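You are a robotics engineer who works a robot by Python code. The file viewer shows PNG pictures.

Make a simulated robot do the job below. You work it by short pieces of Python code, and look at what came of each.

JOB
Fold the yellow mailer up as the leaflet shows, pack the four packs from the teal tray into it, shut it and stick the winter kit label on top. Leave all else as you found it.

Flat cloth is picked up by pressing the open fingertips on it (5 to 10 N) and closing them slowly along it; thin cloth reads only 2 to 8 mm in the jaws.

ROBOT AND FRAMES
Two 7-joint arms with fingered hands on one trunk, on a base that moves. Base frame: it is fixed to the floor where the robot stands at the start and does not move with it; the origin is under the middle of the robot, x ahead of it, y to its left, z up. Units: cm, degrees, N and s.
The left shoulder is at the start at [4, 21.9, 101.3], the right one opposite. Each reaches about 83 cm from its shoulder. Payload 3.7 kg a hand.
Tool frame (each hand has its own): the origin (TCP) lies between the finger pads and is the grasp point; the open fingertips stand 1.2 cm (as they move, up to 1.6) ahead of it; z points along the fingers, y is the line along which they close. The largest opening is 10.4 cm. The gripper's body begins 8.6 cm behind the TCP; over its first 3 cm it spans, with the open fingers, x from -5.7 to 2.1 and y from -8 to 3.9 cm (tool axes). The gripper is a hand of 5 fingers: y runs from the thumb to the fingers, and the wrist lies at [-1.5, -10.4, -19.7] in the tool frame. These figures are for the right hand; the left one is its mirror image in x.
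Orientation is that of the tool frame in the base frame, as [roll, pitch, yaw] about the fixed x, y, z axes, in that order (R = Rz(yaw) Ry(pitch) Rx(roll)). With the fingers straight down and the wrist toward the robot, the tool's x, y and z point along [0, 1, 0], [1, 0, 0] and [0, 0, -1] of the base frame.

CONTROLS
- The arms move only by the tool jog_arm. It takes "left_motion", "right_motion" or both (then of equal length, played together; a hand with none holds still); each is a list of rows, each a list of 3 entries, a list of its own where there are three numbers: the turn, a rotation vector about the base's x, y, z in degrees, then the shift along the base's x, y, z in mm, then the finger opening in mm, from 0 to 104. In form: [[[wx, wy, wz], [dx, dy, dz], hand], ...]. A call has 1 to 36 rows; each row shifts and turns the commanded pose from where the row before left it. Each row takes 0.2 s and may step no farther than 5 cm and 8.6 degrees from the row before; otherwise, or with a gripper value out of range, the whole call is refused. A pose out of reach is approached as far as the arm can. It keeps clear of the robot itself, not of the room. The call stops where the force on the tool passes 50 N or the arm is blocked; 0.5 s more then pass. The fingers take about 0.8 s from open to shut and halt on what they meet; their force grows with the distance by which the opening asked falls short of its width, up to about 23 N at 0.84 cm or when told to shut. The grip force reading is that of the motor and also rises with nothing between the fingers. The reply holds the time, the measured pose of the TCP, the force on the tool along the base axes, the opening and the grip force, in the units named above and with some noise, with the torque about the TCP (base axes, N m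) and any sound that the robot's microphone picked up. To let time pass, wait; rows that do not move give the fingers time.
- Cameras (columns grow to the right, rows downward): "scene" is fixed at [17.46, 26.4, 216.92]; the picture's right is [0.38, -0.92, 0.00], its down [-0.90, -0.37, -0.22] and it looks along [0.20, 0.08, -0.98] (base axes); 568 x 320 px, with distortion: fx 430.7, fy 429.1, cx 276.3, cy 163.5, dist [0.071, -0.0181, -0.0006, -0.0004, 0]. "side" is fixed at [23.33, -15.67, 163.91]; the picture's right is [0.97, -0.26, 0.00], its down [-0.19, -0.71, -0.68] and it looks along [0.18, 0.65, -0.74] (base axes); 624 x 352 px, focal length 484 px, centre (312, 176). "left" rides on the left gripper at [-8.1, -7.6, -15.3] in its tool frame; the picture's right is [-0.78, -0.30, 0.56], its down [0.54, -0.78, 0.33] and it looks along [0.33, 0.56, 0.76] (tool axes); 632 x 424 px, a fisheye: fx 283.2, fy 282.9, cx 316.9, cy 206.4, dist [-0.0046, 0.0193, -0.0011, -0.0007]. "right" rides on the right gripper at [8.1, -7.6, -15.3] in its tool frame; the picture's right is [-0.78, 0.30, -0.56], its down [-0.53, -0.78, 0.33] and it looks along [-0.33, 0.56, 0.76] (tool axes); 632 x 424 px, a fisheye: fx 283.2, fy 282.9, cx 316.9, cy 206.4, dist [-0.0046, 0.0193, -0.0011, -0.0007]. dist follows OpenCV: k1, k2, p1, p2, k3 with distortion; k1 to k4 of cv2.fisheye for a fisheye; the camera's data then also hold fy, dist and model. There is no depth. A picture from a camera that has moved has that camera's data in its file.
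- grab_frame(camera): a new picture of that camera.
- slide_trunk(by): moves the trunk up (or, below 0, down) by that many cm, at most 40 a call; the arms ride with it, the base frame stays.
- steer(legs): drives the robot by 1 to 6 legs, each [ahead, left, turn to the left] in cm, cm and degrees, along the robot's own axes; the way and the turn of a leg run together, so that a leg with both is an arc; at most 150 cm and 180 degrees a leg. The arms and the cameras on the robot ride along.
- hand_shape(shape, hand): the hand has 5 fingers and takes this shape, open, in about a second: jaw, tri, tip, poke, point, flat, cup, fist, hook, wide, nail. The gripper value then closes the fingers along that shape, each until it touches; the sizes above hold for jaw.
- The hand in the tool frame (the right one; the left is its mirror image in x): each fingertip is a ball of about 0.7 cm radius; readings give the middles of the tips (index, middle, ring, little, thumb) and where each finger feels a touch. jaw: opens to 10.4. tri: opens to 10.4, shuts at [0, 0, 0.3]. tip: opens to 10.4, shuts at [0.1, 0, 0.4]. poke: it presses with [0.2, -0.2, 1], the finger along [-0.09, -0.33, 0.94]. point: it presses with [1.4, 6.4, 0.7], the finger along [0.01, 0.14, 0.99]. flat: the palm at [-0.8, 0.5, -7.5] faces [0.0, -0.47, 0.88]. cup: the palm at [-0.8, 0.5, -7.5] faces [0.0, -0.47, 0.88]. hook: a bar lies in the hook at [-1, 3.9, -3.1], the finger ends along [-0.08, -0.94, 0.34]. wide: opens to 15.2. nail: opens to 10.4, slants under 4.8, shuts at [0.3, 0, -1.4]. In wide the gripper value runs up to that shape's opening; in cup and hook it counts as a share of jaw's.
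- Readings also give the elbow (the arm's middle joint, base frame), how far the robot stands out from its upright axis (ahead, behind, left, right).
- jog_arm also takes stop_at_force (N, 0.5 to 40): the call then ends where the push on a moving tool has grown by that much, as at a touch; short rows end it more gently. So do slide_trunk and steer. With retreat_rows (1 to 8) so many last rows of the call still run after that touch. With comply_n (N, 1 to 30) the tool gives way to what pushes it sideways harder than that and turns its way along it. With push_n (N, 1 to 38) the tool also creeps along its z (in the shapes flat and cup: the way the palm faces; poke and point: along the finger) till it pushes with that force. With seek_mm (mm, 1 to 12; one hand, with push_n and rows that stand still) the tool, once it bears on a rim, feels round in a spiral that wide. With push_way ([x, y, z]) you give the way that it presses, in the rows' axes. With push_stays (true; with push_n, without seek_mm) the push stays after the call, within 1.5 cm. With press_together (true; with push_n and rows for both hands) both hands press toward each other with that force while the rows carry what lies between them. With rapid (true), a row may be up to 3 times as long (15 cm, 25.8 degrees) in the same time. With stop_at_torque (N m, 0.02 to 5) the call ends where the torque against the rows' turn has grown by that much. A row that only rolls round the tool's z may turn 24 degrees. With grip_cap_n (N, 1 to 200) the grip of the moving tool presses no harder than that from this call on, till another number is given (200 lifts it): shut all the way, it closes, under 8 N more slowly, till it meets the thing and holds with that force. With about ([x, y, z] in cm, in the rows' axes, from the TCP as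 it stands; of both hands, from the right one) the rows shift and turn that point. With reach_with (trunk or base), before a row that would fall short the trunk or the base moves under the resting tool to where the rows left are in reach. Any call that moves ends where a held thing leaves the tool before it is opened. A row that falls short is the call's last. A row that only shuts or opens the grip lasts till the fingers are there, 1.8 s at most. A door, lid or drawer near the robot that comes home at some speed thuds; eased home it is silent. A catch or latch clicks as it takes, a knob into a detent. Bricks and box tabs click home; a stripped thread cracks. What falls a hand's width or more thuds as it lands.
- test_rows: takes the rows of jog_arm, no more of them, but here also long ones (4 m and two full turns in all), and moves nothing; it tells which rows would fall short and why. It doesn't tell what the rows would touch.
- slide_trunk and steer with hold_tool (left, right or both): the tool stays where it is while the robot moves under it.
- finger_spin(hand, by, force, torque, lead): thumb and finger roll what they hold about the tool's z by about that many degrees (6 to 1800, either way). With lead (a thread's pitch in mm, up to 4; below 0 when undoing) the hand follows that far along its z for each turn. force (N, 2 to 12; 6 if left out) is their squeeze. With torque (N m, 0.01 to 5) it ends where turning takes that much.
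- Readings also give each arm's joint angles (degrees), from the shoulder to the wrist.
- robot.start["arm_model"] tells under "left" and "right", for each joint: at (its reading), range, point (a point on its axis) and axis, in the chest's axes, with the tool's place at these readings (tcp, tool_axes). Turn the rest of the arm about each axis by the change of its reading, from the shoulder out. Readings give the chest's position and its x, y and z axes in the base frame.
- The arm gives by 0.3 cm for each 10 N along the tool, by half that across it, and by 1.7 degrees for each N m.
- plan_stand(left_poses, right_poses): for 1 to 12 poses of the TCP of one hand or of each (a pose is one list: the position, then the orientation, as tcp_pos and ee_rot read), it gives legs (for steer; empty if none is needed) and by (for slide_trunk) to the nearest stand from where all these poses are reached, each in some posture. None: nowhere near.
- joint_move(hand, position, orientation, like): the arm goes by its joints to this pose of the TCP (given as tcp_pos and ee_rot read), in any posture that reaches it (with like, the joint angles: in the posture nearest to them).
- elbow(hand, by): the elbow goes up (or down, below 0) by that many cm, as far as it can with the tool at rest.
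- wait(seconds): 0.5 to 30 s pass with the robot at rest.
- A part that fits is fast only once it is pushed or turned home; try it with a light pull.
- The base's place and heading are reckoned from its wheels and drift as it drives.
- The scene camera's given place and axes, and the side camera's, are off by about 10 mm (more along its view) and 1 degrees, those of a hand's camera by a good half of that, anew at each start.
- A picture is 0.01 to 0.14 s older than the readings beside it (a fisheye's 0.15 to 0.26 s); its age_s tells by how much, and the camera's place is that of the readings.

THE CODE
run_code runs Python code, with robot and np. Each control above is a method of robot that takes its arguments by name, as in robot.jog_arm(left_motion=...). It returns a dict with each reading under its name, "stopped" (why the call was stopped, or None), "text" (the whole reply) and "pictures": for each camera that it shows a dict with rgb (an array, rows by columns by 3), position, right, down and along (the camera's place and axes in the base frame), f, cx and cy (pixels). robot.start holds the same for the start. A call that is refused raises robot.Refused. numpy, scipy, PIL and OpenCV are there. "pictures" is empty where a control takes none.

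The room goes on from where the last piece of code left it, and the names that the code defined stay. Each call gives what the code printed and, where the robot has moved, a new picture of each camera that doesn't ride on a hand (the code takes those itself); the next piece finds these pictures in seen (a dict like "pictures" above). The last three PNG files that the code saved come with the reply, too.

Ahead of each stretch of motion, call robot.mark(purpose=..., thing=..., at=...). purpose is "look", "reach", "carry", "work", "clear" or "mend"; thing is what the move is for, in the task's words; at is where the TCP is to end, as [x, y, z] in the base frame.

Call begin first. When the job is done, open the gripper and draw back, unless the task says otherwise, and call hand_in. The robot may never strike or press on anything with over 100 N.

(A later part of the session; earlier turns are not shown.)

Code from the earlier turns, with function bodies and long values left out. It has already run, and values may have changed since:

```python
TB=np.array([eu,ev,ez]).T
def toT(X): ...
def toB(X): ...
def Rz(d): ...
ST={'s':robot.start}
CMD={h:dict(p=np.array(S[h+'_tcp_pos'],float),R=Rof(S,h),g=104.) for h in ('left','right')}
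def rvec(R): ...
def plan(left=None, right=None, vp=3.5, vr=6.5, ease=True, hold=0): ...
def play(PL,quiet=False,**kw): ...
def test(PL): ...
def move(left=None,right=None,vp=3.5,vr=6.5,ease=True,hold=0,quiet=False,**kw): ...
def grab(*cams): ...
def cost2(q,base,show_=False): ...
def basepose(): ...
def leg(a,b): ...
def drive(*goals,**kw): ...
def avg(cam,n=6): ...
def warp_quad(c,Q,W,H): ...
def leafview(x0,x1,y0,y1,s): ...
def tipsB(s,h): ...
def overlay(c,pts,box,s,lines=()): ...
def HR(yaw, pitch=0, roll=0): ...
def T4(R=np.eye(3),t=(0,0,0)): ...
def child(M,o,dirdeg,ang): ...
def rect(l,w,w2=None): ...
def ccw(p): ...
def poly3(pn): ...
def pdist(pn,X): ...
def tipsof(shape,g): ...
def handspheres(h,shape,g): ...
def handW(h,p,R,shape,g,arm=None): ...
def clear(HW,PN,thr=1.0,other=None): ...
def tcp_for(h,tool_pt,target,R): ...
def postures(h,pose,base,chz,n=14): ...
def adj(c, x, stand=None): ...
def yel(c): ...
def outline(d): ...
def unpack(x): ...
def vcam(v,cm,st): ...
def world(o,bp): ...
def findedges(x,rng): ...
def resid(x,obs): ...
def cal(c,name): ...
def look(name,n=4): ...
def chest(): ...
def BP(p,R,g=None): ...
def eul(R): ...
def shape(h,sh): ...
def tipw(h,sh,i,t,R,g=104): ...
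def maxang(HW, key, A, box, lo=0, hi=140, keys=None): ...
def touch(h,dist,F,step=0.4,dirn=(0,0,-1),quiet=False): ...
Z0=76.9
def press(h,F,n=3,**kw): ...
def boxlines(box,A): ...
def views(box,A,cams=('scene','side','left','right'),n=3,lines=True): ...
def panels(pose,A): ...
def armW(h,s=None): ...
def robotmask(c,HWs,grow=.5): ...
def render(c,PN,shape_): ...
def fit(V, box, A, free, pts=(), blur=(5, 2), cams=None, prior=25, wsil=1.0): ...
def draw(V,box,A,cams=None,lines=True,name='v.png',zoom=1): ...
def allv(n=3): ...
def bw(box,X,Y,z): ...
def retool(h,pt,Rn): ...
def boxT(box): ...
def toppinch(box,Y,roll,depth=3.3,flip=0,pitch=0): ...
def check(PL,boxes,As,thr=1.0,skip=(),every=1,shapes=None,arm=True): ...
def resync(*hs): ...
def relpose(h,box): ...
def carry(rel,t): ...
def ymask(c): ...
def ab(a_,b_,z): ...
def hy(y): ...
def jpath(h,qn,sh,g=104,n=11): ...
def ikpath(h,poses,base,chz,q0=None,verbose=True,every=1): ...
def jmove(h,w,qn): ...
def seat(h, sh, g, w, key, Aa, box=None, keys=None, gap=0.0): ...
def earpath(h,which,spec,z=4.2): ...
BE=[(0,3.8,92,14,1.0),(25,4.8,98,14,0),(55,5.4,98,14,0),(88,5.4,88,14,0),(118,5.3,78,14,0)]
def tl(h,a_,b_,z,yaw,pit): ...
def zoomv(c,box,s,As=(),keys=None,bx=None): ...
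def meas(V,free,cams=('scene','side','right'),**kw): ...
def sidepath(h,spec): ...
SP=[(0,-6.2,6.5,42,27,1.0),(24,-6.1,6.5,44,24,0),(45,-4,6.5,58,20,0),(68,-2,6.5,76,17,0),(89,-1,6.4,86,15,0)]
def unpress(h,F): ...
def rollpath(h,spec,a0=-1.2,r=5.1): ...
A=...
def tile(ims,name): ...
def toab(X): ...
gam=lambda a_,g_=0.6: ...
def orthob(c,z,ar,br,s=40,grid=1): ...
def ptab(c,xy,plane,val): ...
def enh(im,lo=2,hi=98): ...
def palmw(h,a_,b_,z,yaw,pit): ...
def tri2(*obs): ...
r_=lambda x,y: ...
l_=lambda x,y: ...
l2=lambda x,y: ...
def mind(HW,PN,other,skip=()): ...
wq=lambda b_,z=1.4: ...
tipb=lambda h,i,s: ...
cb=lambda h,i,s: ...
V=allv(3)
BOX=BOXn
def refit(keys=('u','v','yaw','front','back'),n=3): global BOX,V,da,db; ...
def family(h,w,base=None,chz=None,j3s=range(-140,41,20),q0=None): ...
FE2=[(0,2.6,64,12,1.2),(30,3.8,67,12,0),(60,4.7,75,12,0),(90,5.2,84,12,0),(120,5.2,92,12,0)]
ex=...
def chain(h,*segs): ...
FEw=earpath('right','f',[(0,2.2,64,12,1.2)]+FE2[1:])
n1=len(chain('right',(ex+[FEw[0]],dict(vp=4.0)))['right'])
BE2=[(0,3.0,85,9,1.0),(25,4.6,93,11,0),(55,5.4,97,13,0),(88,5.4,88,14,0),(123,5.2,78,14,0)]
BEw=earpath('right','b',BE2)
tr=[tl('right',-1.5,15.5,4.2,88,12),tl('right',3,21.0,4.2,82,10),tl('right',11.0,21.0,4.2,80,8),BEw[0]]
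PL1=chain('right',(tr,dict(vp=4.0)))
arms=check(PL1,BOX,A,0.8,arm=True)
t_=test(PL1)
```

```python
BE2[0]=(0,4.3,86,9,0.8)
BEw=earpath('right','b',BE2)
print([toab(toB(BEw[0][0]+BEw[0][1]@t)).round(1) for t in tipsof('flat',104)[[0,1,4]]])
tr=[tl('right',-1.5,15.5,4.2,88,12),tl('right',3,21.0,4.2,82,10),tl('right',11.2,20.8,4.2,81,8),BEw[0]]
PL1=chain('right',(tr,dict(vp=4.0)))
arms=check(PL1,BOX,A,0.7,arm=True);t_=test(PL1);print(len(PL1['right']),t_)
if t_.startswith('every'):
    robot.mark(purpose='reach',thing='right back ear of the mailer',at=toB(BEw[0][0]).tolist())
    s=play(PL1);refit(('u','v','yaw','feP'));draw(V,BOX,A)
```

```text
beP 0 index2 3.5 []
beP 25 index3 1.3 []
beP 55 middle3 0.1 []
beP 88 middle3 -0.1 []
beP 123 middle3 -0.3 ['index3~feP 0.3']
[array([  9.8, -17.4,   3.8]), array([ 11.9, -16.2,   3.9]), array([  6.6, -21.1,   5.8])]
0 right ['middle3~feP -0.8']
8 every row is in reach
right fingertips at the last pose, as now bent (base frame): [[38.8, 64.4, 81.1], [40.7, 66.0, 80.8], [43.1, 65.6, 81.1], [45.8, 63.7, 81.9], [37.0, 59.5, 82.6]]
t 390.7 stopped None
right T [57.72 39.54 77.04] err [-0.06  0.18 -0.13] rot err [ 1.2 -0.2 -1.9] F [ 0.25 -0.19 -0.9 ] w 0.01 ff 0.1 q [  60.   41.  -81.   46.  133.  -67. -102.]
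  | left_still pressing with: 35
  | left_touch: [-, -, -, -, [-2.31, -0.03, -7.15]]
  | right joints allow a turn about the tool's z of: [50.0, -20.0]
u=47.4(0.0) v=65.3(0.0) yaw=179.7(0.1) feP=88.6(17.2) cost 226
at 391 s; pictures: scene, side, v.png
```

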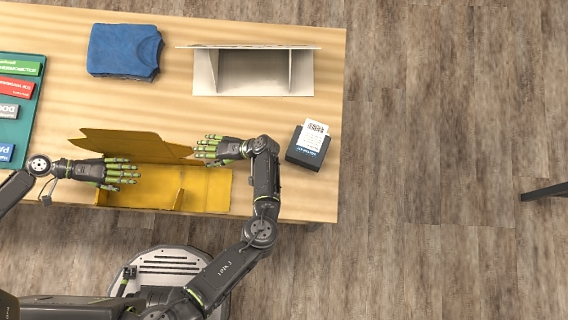

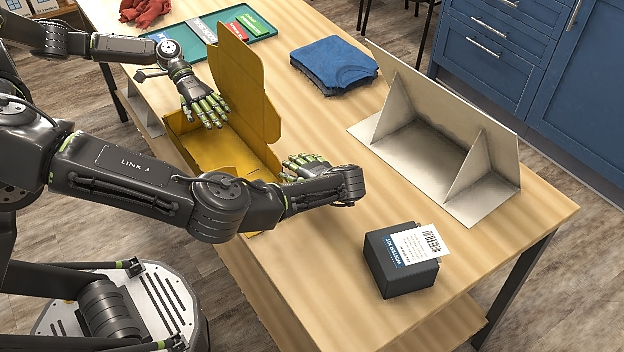

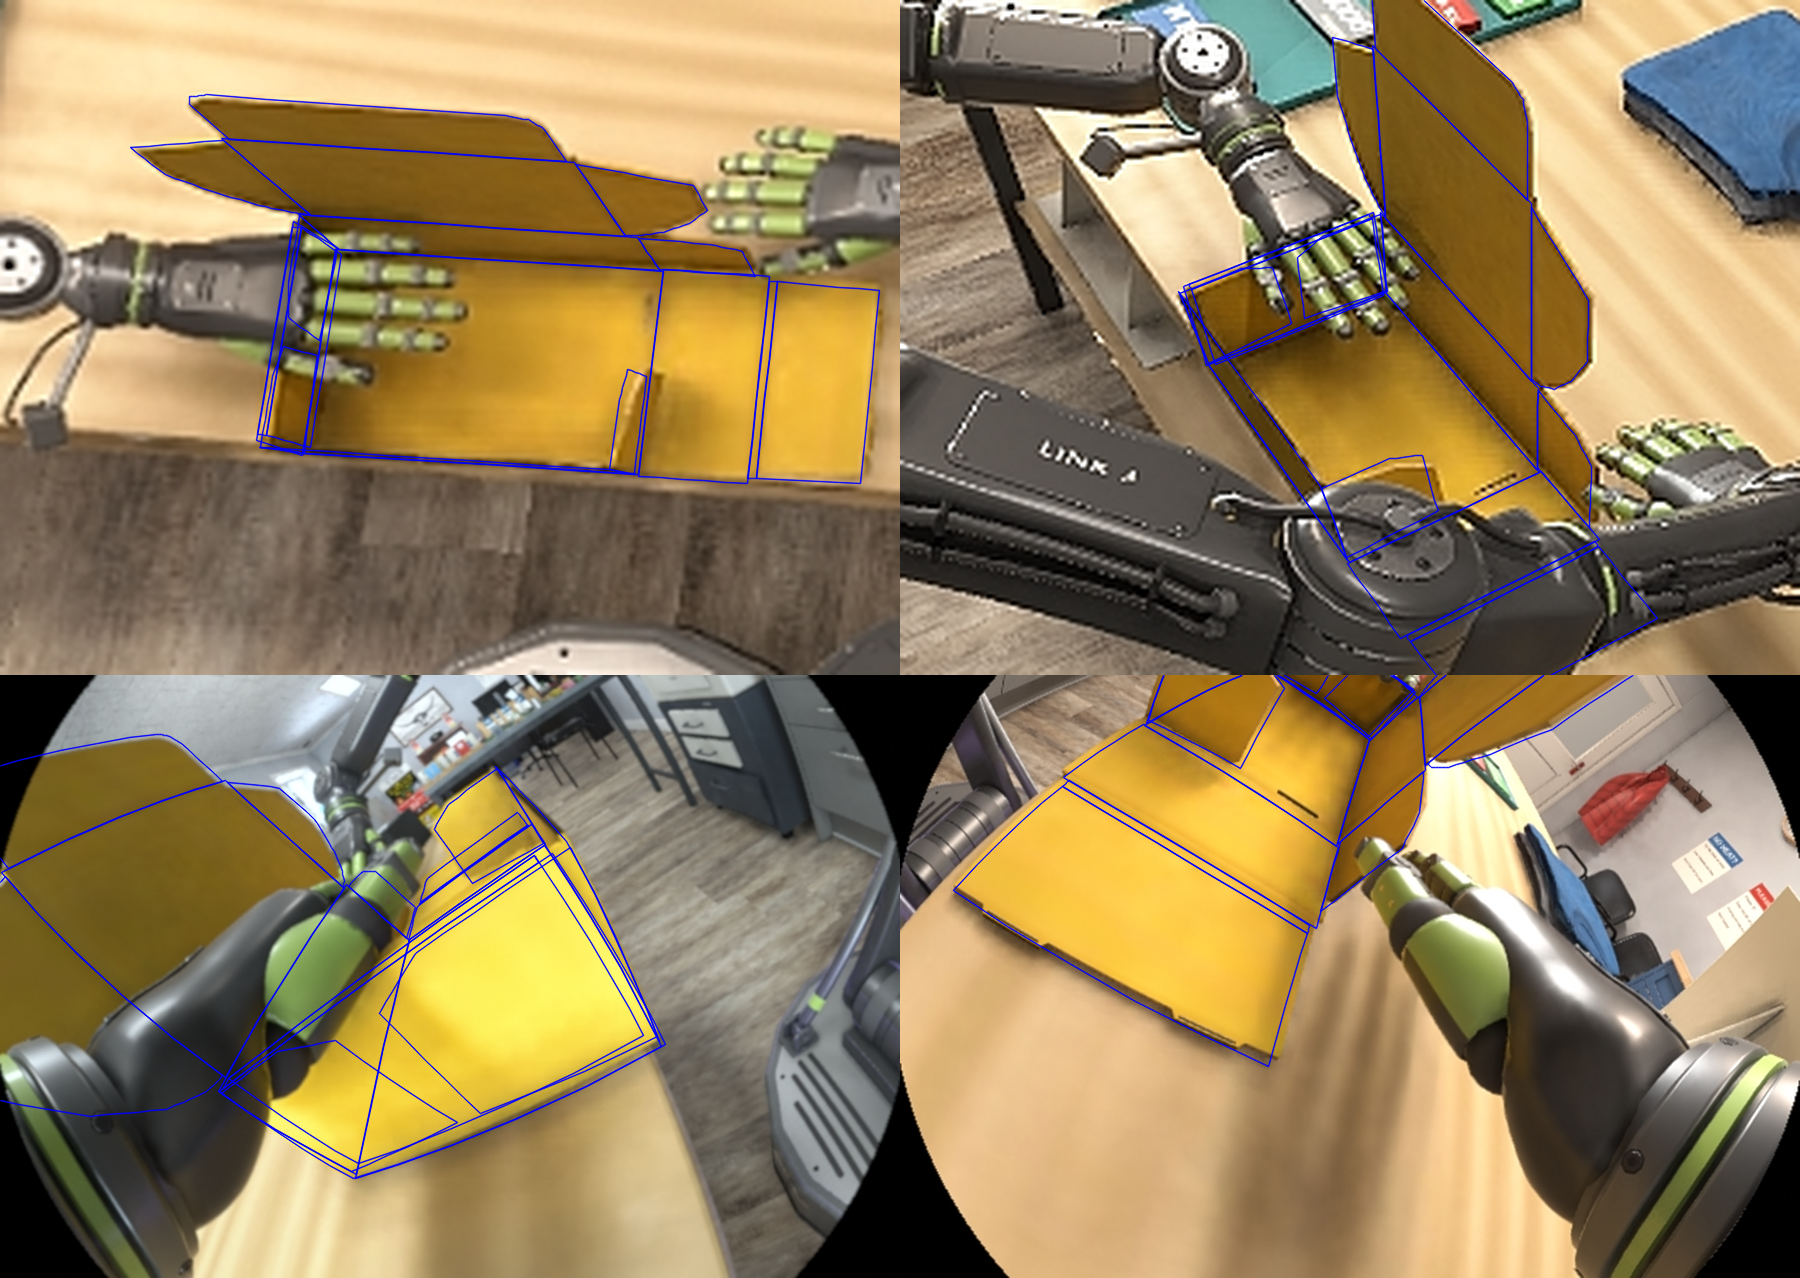

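```python
A['feP']=86
def rotbox(box,piv,deg):
    d=Rz(deg)[:2,:2]@(np.array(box[:2])-piv[:2]);return (piv[0]+d[0],piv[1]+d[1],box[2]+deg,Z0)
piv=ab(0,11,0);B0=BOX;B1=rotbox(BOX,piv,-4.8);print(B1)
unpress('left',35);s=ST['s'];pl0=toT(s['left_tcp_pos']);Rl0=TB.T@CMD['left']['R']
BOX=B1
Lw=[(pl0+[0,0,1.0],Rl0),tl('left',0.4,0.3,6.0,90,8),tl('left',0.2,0.5,2.0,90,-14)]
BE3=earpath('right','b',[(3,4.3,86,9,0.0)]);BOX=B0
pr0=toT(CMD['right']['p']);Rr0=TB.T@CMD['right']['R']
PLl=plan(left=[BP(*w,104) for w in Lw],vp=3.0,vr=7);PLr=plan(right=[BP(*BE3[0],104)],vp=1.0)
nl,nr=len(PLl['left']),len(PLr['right']);print(nl,nr,toab(PLr['right'][-1][0])-toab(CMD['right']['p']))
k=max(nl-nr,3);PL={'left':PLl['left']+[PLl['left'][-1]]*(k+nr-nl),'right':[(CMD['right']['p'],CMD['right']['R'],104)]*k+PLr['right']}
bs=[B0]*k+[rotbox(B0,piv,-4.8*max(0,(i+1)/nr*1.3-.3)) for i in range(nr)]
check(PL,bs,A,0.7);t_=test(PL);print(t_)
```

```text
(np.float64(46.48459381979324), np.float64(65.35571626600439), np.float64(174.94441290492415), 76.9)
beP 3 index2 2.4 []
9 6 [-4.73 -1.14  0.09]
0 left ['thumb1~feM -0.8', 'palm~beM -0.7', 'thumb1~sideM -1.4', 'thumb1~topM -1.1', 'thumb1~innerM -1.2']
1 left ['thumb1~sideM -0.2', 'thumb1~topM -0.2', 'thumb1~innerM -0.1']
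2 left ['thumb1~sideM -0.0', 'thumb1~topM -0.0', 'thumb1~innerM 0.0']
3 left ['thumb1~sideM 0.1', 'thumb1~topM 0.1', 'thumb1~innerM 0.1']
3 right ['index2~beP 0.6']
4 left ['thumb1~sideM 0.2', 'thumb1~topM 0.1', 'thumb1~innerM 0.1']
4 right ['index2~beP 0.2']
5 left ['thumb1~sideM 0.5', 'thumb1~topM 0.3', 'thumb1~innerM 0.3']
5 right ['index2~beP -0.1']
6 left ['thumb1~topM 0.5', 'thumb1~innerM 0.5']
6 right ['index2~beP -0.4']
7 right ['index3~beP -0.6']
8 right ['index3~beP -0.4']
every row is in reach
left fingertips at the last pose, as now bent (base frame): [[20.3, 78.1, 79.7], [22.8, 77.9, 78.9], [24.7, 78.7, 79.9], [26.5, 81.1, 81.6], [17.2, 80.2, 83.0]]
right fingertips at the last pose, as now bent (base frame): [[35.5, 62.1, 81.2], [37.6, 63.5, 80.9], [39.9, 62.8, 81.2], [42.4, 60.8, 82.0], [33.3, 57.4, 82.7]]
at 391 s; pictures: scene, side
```

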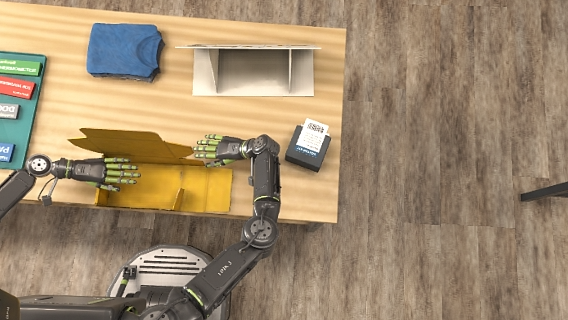

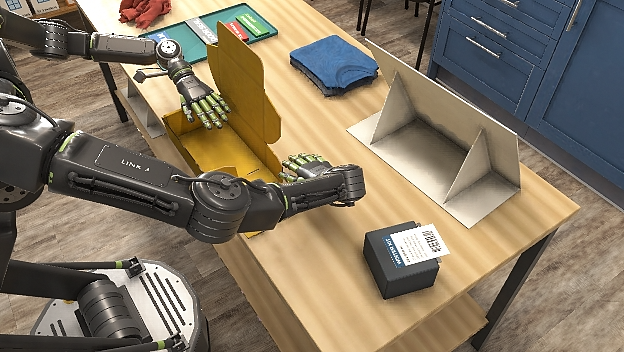

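```python
BOX=B1;Lw=[(pl0+[0,0,1.3],Rl0),tl('left',0.4,-0.3,6.5,90,8),tl('left',0.2,-0.2,2.0,90,-15)];BOX=B0
PLl=plan(left=[BP(*w,104) for w in Lw],vp=3.0,vr=7);nl=len(PLl['left']);k=max(nl-nr,3)
PL={'left':PLl['left']+[PLl['left'][-1]]*(k+nr-nl),'right':[(CMD['right']['p'],CMD['right']['R'],104)]*k+PLr['right']}
robot.mark(purpose='work',thing='mailer, swing its right flap over the table edge and steady its floor',at=toB(BE3[0][0]).tolist())
s=play(PL);resync('left');BOX=B1;refit(('u','v','yaw','beP','back'));draw(V,BOX,A)
print('ltip',tipb('left',1,s),'flap near edge u',ab(-7.75,-18.6,0)[0])
```

```text
t 394.0 stopped None
left T [46.35 76.04 79.72] err [-0.24  0.04 -0.02] rot err [-1.  -0.8  0.7] F [ 0.03  0.41 -0.6 ] w 0.02 ff 0.0 q [ 54.  34. -73.  96.  75. -70. -40.]
right T [53.12 38.16 77.02] err [ 0.08 -0.08 -0.24] rot err [ 1.  -0.3 -2. ] F [ 0.38 -0.13 -0.3 ] w 0.01 ff 0.1 q [ 57.  56. -83.  68. 134. -53. -94.]
  | left joints allow a turn about the tool's z of: [150.0, -150.0]
  | right joints allow a turn about the tool's z of: [40.0, -100.0]
u=46.7(0.0) v=65.7(0.0) yaw=175.3(0.1) beP=3.2(1.3) back=85.5(0.1) cost 150
ltip [-0.04 -0.18  1.99] flap near edge u 37.46496776849955
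at 394 s; pictures: scene, side, v.png
```

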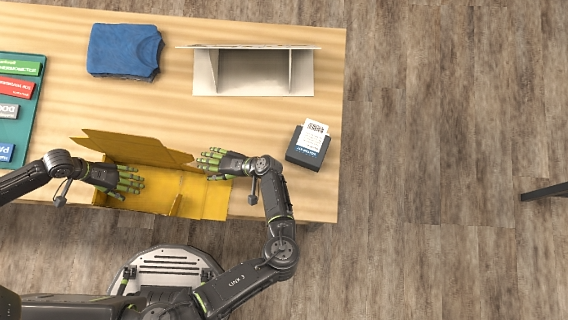

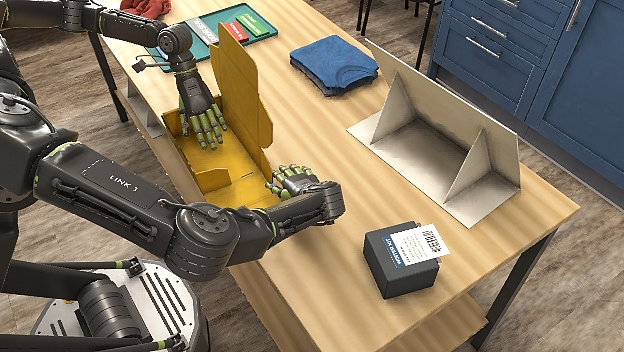

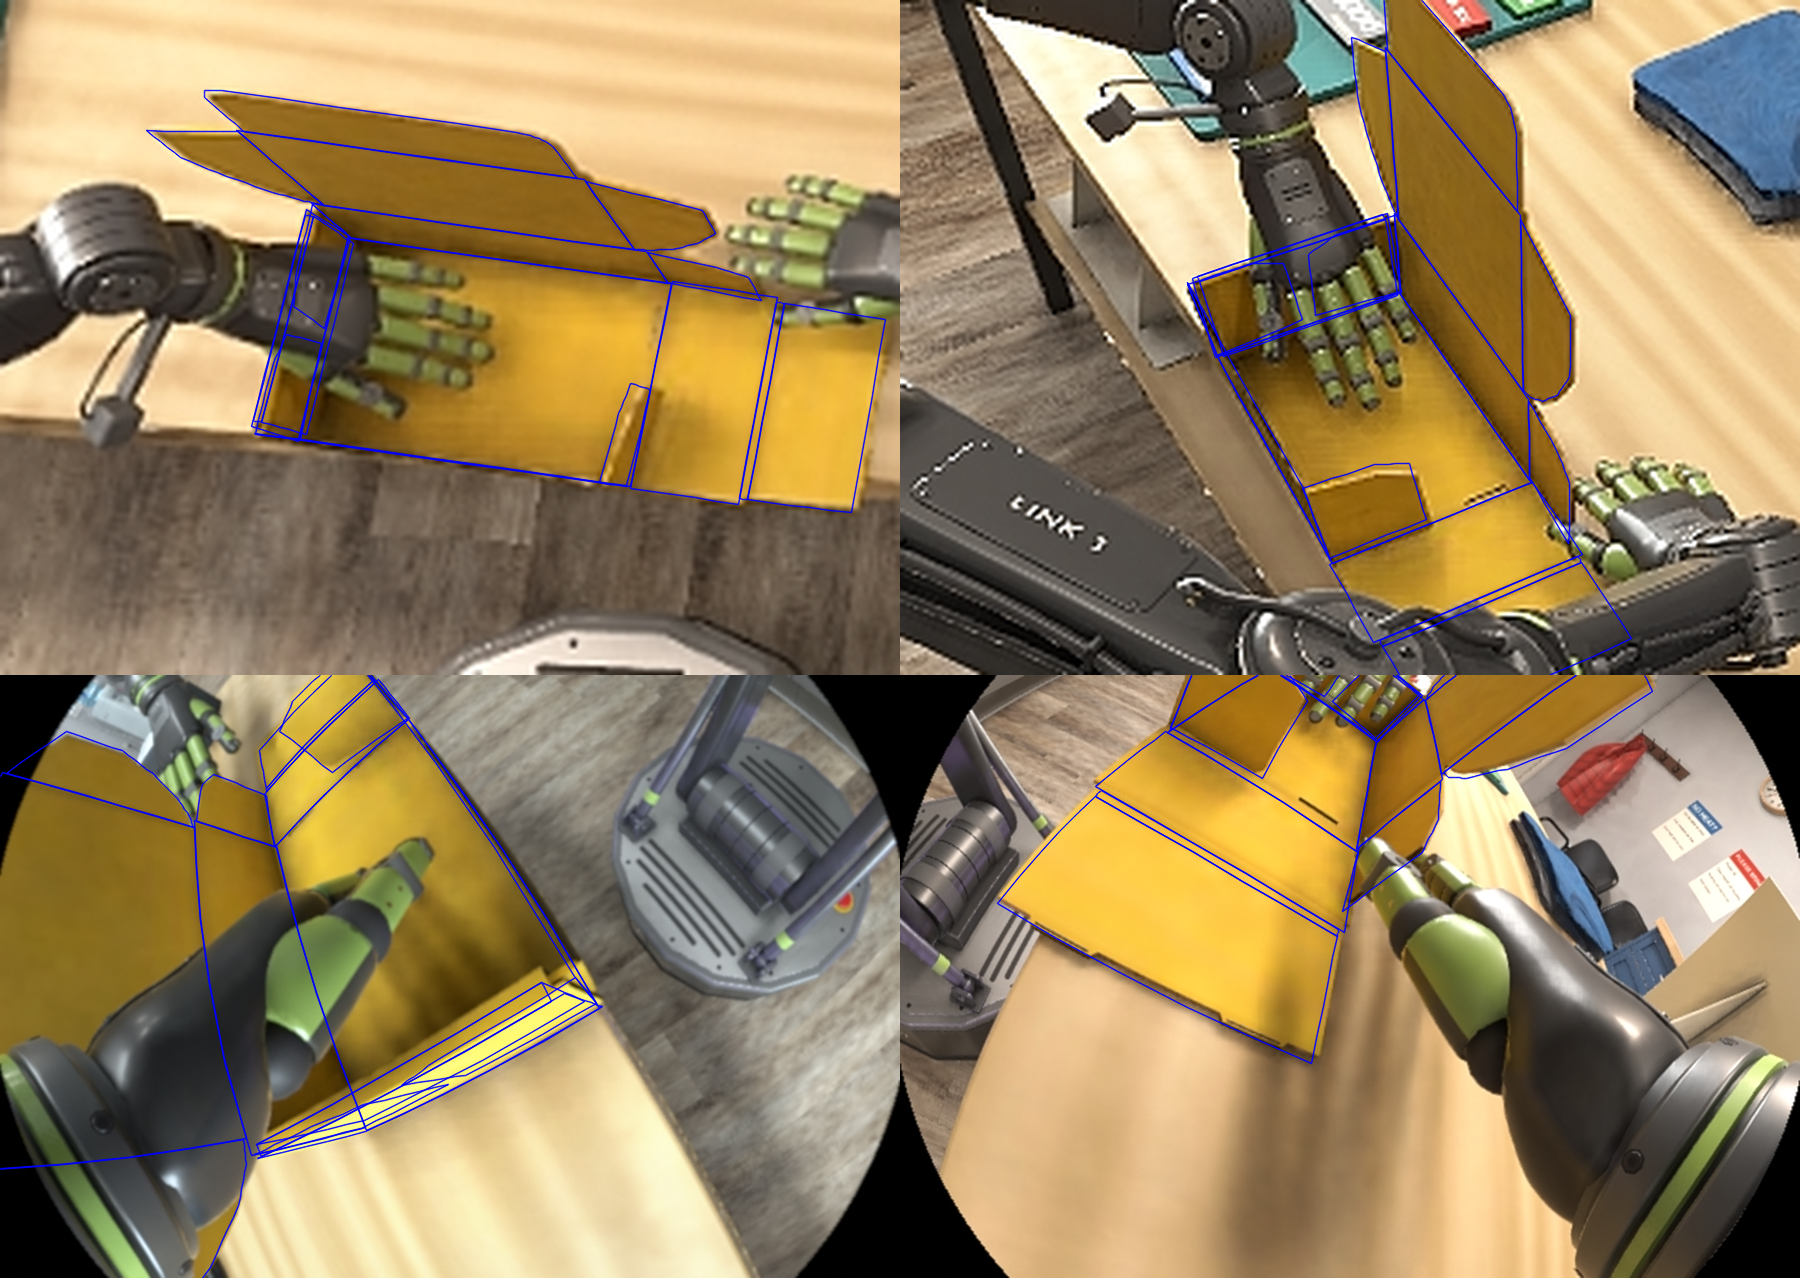

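```python
cl=CMD['left'];s=move(left=[BP(toT(cl['p'])-[0,0,0.9],TB.T@cl['R'],104)],vp=1.0,quiet=True)
s=press('left',18,n=4,push_way=[0,0,-1]);print(s['left_fingertips'],'ltip',tipb('left',1,s))
BEw=earpath('right','b',BE2[1:])
PL1=chain('right',(BEw,dict(vp=2.2)));t_=test(PL1);print(len(PL1['right']),t_)
if t_.startswith('every'):
    robot.mark(purpose='work',thing='right back ear of the mailer',at=toB(BEw[-1][0]).tolist())
    s=play(PL1);A['beP']=122;refit(('u','v','yaw','back'));draw(V,BOX,A)
```

```text
t 395.9 stopped None
left T [46.57 76.09 77.68] err [ 0.22  0.05 -1.14] rot err [-2.5 -1.4  0.6] F [-0.42  3.1   8.  ] w 0.02 ff 0.0 q [ 52.  34. -73.  94.  75. -67. -43.]
  | left_mean force: [-0.52, 2.09, 5.65]
  | left_still pressing with: 18
  | left_touch: [[-1.17, 9.59, -1.78], [1.0, 10.99, -1.96], -, -, -]
  | right_mean force: [0.3, 0.05, -0.08]
  | left joints allow a turn about the tool's z of: [150.0, -150.0]
[[-1.17, 9.56, -2.37], [0.98, 10.92, -2.56], [3.15, 9.79, -2.41], [5.58, 7.6, -3.61], [-3.96, 5.69, -4.73]] ltip [ 0.04 -0.89  0.99]
beP 25 index3 1.3 []
beP 55 middle3 0.1 []
beP 88 middle3 -0.1 []
beP 123 middle3 -0.3 ['index2~feP 0.2']
8 every row is in reach
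right fingertips at the last pose, as now bent (base frame): [[26.3, 67.5, 81.3], [28.6, 68.6, 81.1], [30.8, 67.6, 81.3], [33.0, 65.2, 81.9], [23.5, 63.1, 82.5]]
t 398.0 stopped None
right T [45.   46.84 76.52] err [-0.02 -0.   -0.06] rot err [ 1.3  0.  -2.4] F [-0.87 -2.24  0.8 ] w 9.6 ff 0.1 q [ 48.  64. -86.  97. 131. -26. -83.]
  | left_still pressing with: 18
  | left_touch: [-, [1.03, 10.94, -1.8], -, -, -]
  | right_touch: [-, -, [-3.75, 10.32, -2.15], -, -]
  | right joints allow a turn about the tool's z of: [20.0, -160.0]
u=46.7(0.0) v=65.2(0.0) yaw=175.4(0.1) back=85.6(0.1) cost 221
at 398 s; pictures: scene, side, v.png
```

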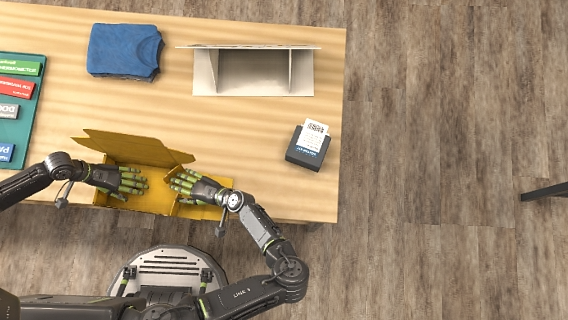

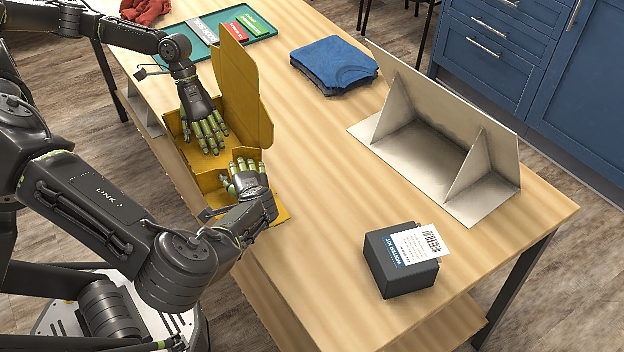

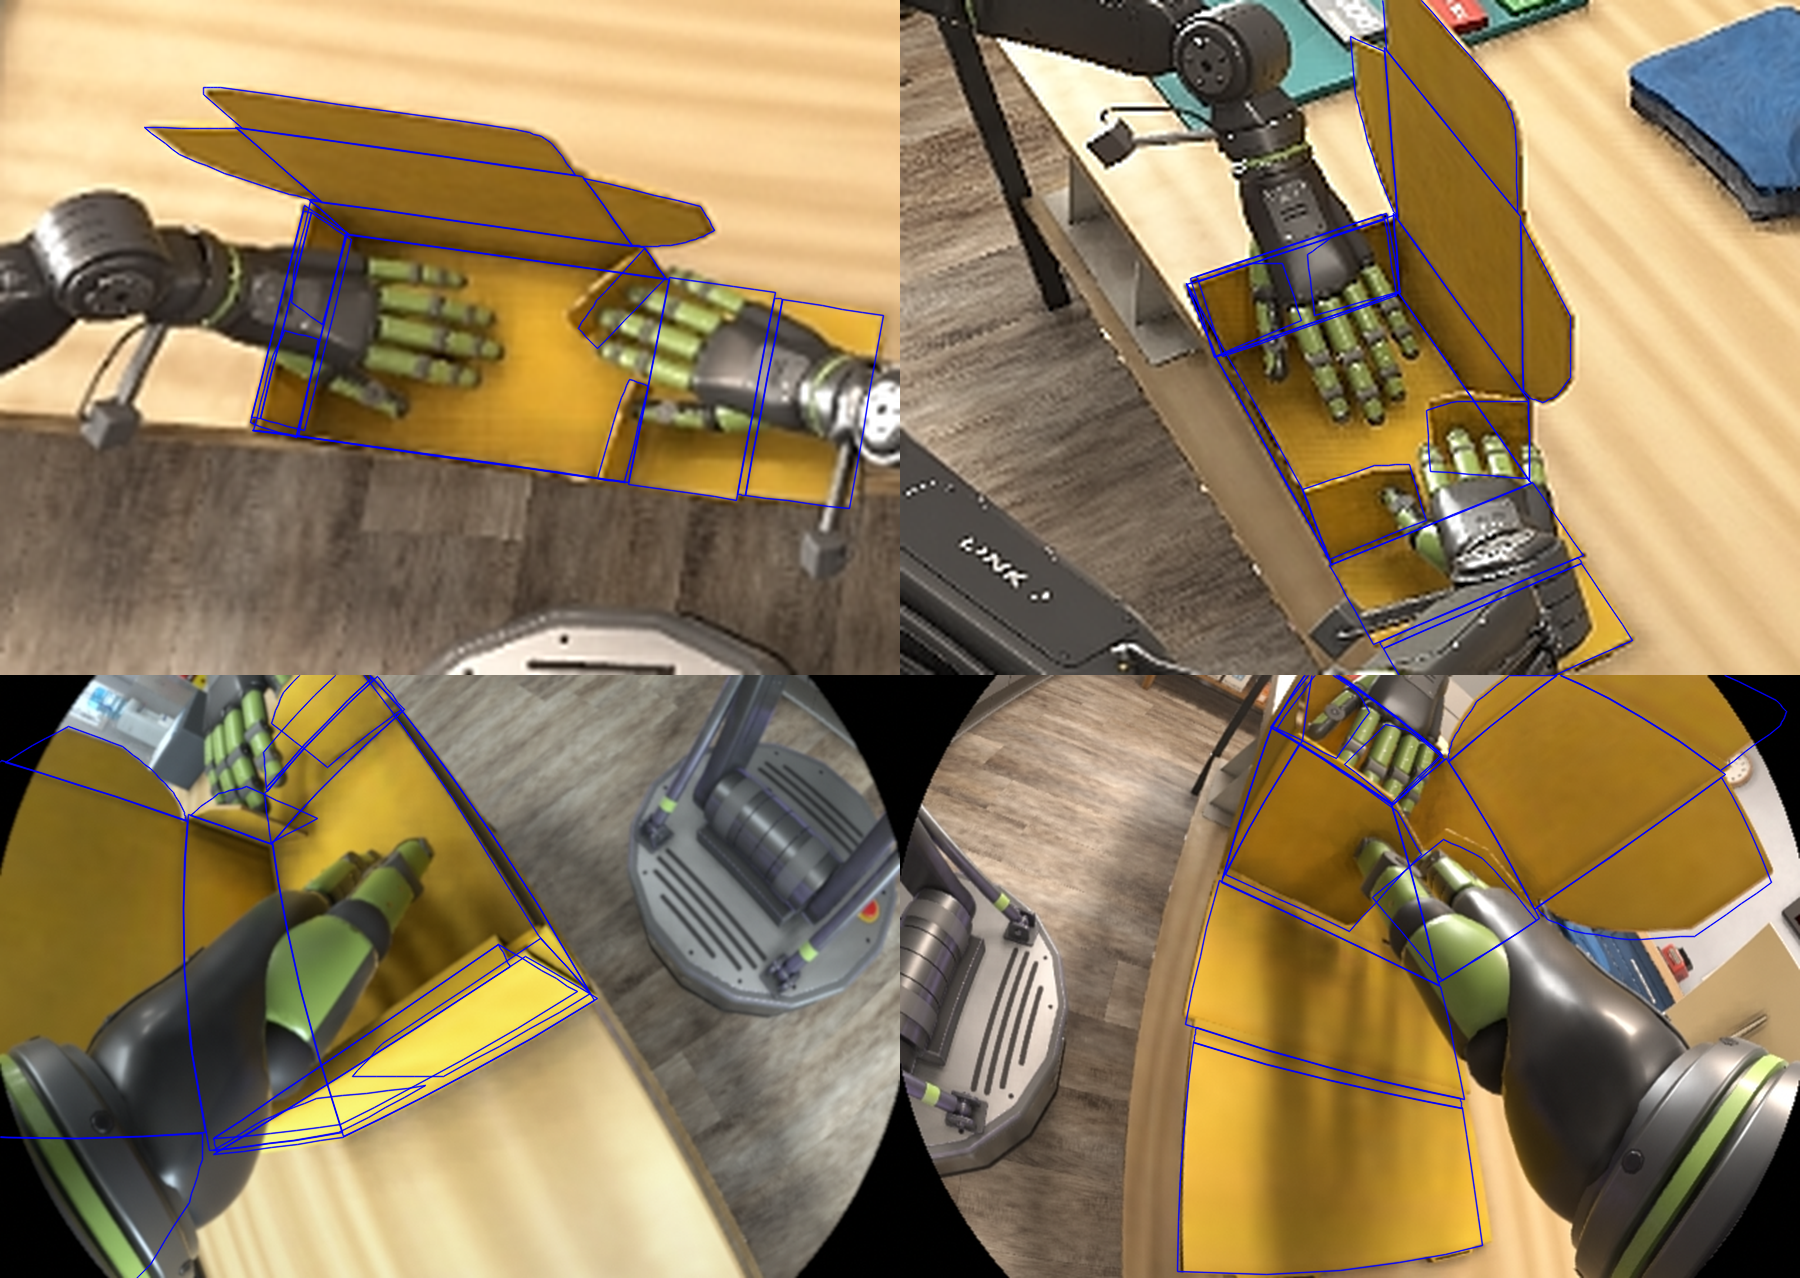

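```python
s=ST['s'];print(toT(s['left_ft_force']),s['left_fingertips'],toab(s['left_tcp_pos']),tipb('left',1,s))
print(mind(armW('left'),panels(BOX,A),None,('base',)))
A['beP']=95
SPw=sidepath('right',SP)
tr=[tl('right',1.0,15.0,4.3,76,14),tl('right',-6,20,5,62,17),tl('right',-12.5,19.5,3,48,24)]
for w in SPw[:2]: print([(w[0]+w[1]@t).round(1) for t in tipsof('flat',104)[:4]])
PL1=chain('right',(tr+[SPw[0]],dict(vp=3.5)));arms=check(PL1,BOX,A,0.8);print(len(PL1['right']),test(PL1));print([o[0].round() for o in arms['right'][-5:]])
PL2=chain('right',(tr+[SPw[0]],dict(vp=3.5)),(SPw[1:],dict(vp=2.0)));print(len(PL2['right']),test(PL2))
```

```text
[-0.71  2.25 17.9 ] [[-1.17, 9.54, -2.48], [1.05, 10.77, -2.19], [3.32, 9.73, -2.43], [5.58, 7.6, -3.61], [-3.96, 5.69, -4.73]] [-1.04 10.45  0.55] [ 0.05 -0.53  0.88]
[(-0.8, 'topM~thumb1'), (-0.8, 'innerM~thumb1'), (-0.5, 'sideM~thumb1')]
0 little2 1.3 ['ring3~TABLE 0.2']
24 middle3 -0.2 []
45 middle3 -0.2 []
68 middle3 -0.1 []
89 middle3 -0.1 ['middle3~feP -0.2']
[array([36.1, 48.1, 74.2]), array([38.4, 47.2, 74.7]), array([39.1, 44.8, 74.7]), array([38.2, 41.6, 74.4])]
[array([36.3, 48.2, 78.5]), array([38.6, 47.5, 78.9]), array([39.4, 45.1, 78.9]), array([38.6, 41.8, 78.7])]
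0 right ['index3~feP -0.1', 'middle3~beP -0.8']
9 right ['middle3~sideP 0.5', 'ring3~topP 0.6', 'ring3~innerP 0.4']
10 right ['ring3~TABLE 0.2']
11 every row is in reach
right fingertips at the last pose, as now bent (base frame): [[18.8, 57.1, 74.8], [21.3, 56.8, 74.8], [22.5, 54.7, 74.5], [22.9, 51.3, 74.7], [13.9, 55.1, 74.8]]
[array([ -54.,   63.,   -1.,  116.,  151.,  -15., -121.]), array([ -58.,   51.,    0.,  116.,  149.,  -16., -126.]), array([ -49.,   48.,   -6.,  111.,  148.,  -16., -126.]), array([ -42.,   44.,   -9.,  106.,  148.,  -16., -127.]), array([ -39.,   42.,  -11.,  103.,  147.,  -17., -127.])]
22 every row is in reach
right fingertips at the last pose, as now bent (base frame): [[23.7, 62.5, 83.6], [25.7, 64.0, 83.4], [28.0, 63.2, 83.3], [30.6, 61.1, 84.1], [21.5, 57.7, 84.6]]
at 398 s; pictures: scene, side
```

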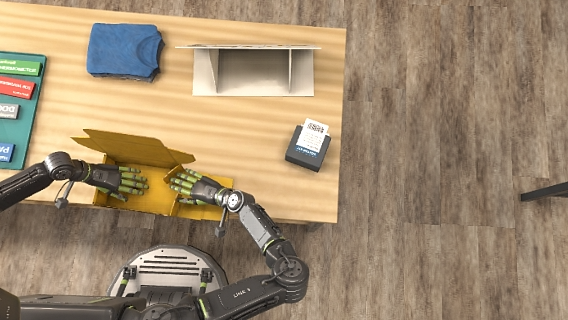

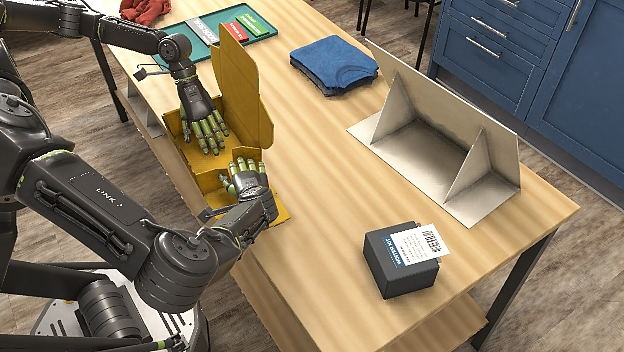

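```python
S0=(SPw[0][0]-[0.5,0,0],SPw[0][1]);S1=(SPw[1][0]-[0.35,0,0],SPw[1][1])
tr=[tl('right',1.0,15.0,4.3,76,14),tl('right',-6,20,4.6,62,17),tl('right',-11.5,19.8,2.2,49,23),tl('right',-11.3,19.5,-1.6,44,26)]
PL1=chain('right',(tr+[S0],dict(vp=3.5)));arms=check(PL1,BOX,A,0.8,arm=False);t_=test(PL1);print(len(PL1['right']),t_)
if t_.startswith('every'):
    robot.mark(purpose='reach',thing='right side flap of the mailer',at=toB(S0[0]).tolist())
    s=play(PL1);refit(('u','v','yaw','beP'));draw(V,BOX,A)
    print([tipb('right',i,s).round(1) for i in range(4)])
```

```text
0 right ['index3~feP -0.1', 'middle3~beP -0.8']
10 right ['ring3~TABLE 0.7']
11 every row is in reach
right fingertips at the last pose, as now bent (base frame): [[18.4, 57.0, 74.8], [20.9, 56.7, 74.8], [22.0, 54.5, 74.5], [22.4, 51.1, 74.7], [13.4, 54.9, 74.8]]
t 402.3 stopped None
right T [30.5  42.84 68.12] err [ 0.04 -0.   -0.02] rot err [ 0.8 -0.6 -2.1] F [-0.92  0.1   0.9 ] w 9.6 ff 0.0 q [ -42.   36.   -6.  103.  138.  -19. -122.]
  | left_still pressing with: 18
  | left_touch: [-, [1.13, 10.69, -1.59], -, -, -]
  | right joints allow a turn about the tool's z of: [90.0, -280.0]
u=46.8(0.0) v=65.3(0.0) yaw=175.7(0.1) beP=90.5(4.3) cost 129
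[array([ -9.7, -18.2,  -2. ]), array([ -7.4, -19. ,  -2.1]), array([ -6.6, -21.2,  -2. ]), array([ -7.3, -24.7,  -2.1])]
at 402 s; pictures: scene, side, v.png
```

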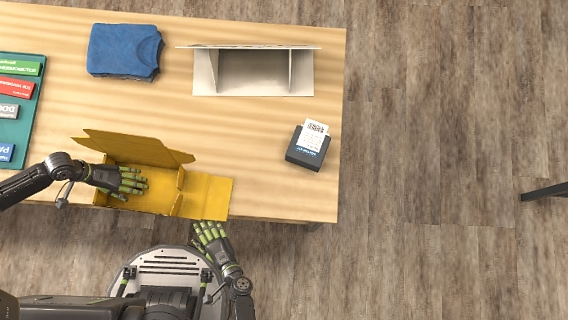

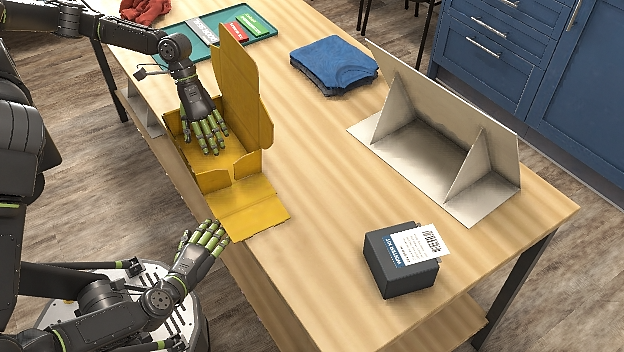

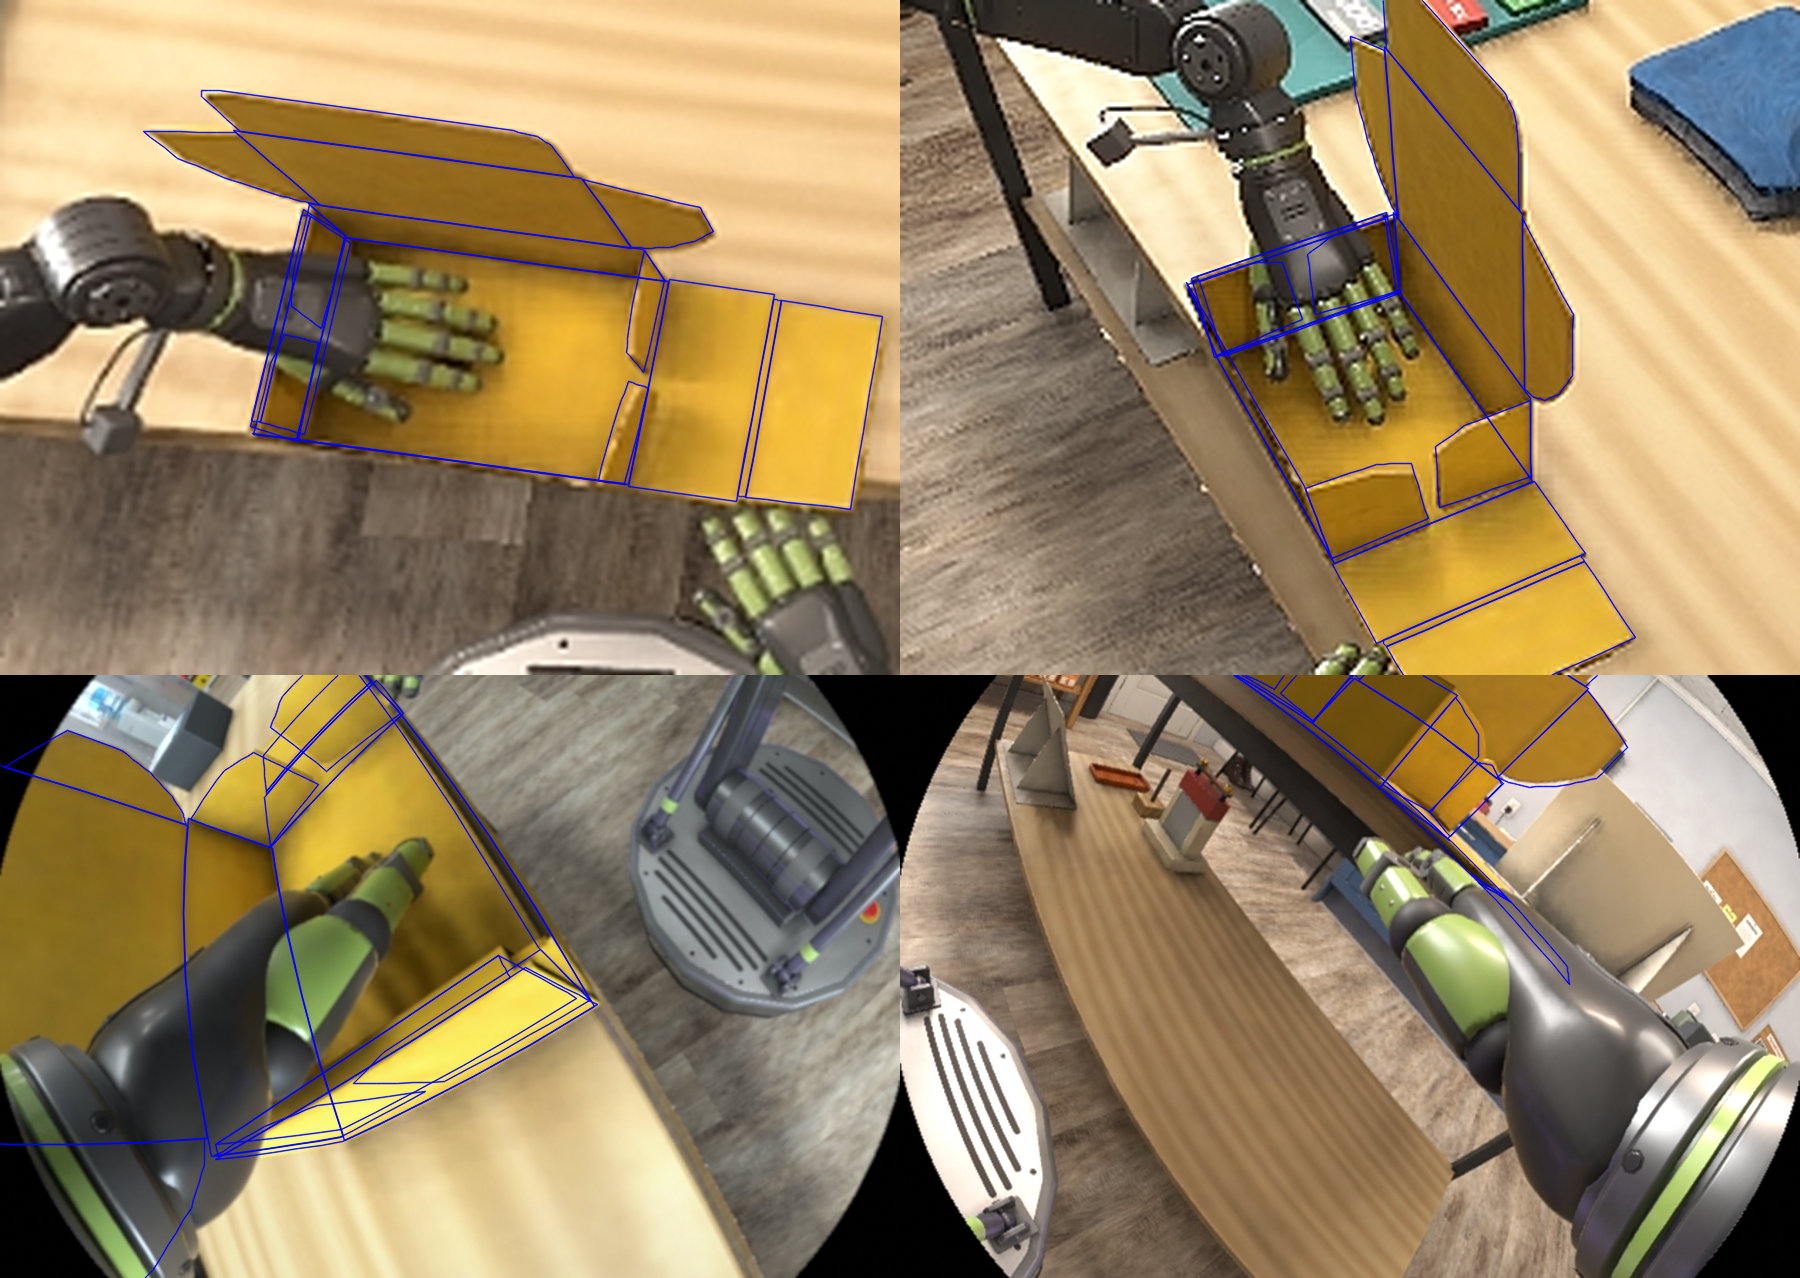

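```python
A['beP']=90
SP2=[(12,-6.7,6.6,42,26,0),(26,-6.1,6.5,44,24,0),(46,-5.2,6.5,54,20,0),(68,-4.4,6.5,66,17,0),(89,-4,6.4,76,15,0)]
SPw=sidepath('right',SP2)
PL1=chain('right',(SPw,dict(vp=2.0)));check(PL1,BOX,A,0.4,skip=('sideP','topP','innerP'),arm=False);t_=test(PL1);print(len(PL1['right']),t_)
if t_.startswith('every'):
    robot.mark(purpose='work',thing='right side flap of the mailer',at=toB(SPw[-1][0]).tolist())
    s=play(PL1);A.update(sideP=88,feP=90);refit(('u','v','yaw','sideP','rollP'));draw(V,BOX,A)
```

```text
12 middle3 -0.1 ['ring3~TABLE 0.2']
26 middle3 -0.2 []
46 middle3 -0.2 []
68 middle3 -0.1 []
89 middle3 -0.1 ['middle3~feP 0.0']
1 right ['ring3~TABLE 0.1']
8 right ['middle3~feP 0.0']
9 every row is in reach
right fingertips at the last pose, as now bent (base frame): [[20.7, 62.1, 83.6], [23.1, 63.2, 83.3], [25.1, 62.2, 83.5], [27.4, 59.6, 84.1], [17.8, 57.8, 84.6]]
t 404.5 stopped None
right T [37.98 43.61 78.49] err [ 0.19 -0.08 -0.11] rot err [ 1.3 -0.2 -2. ] F [-1.07 -3.12 -0.3 ] w 0.0 ff 0.1 q [  6.  73. -43. 110. 119. -30. -79.]
  | left_still pressing with: 18
  | left_touch: [-, [0.99, 10.69, -1.54], -, -, -]
  | right_touch: [-, [-0.63, 11.18, -1.62], -, -, -]
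  | right joints allow a turn about the tool's z of: [20.0, -170.0]
u=46.8(0.0) v=65.4(0.0) yaw=175.9(0.2) sideP=82.9(3.5) rollP=2.6(12.0) cost 174
at 404 s; pictures: scene, side, v.png
```

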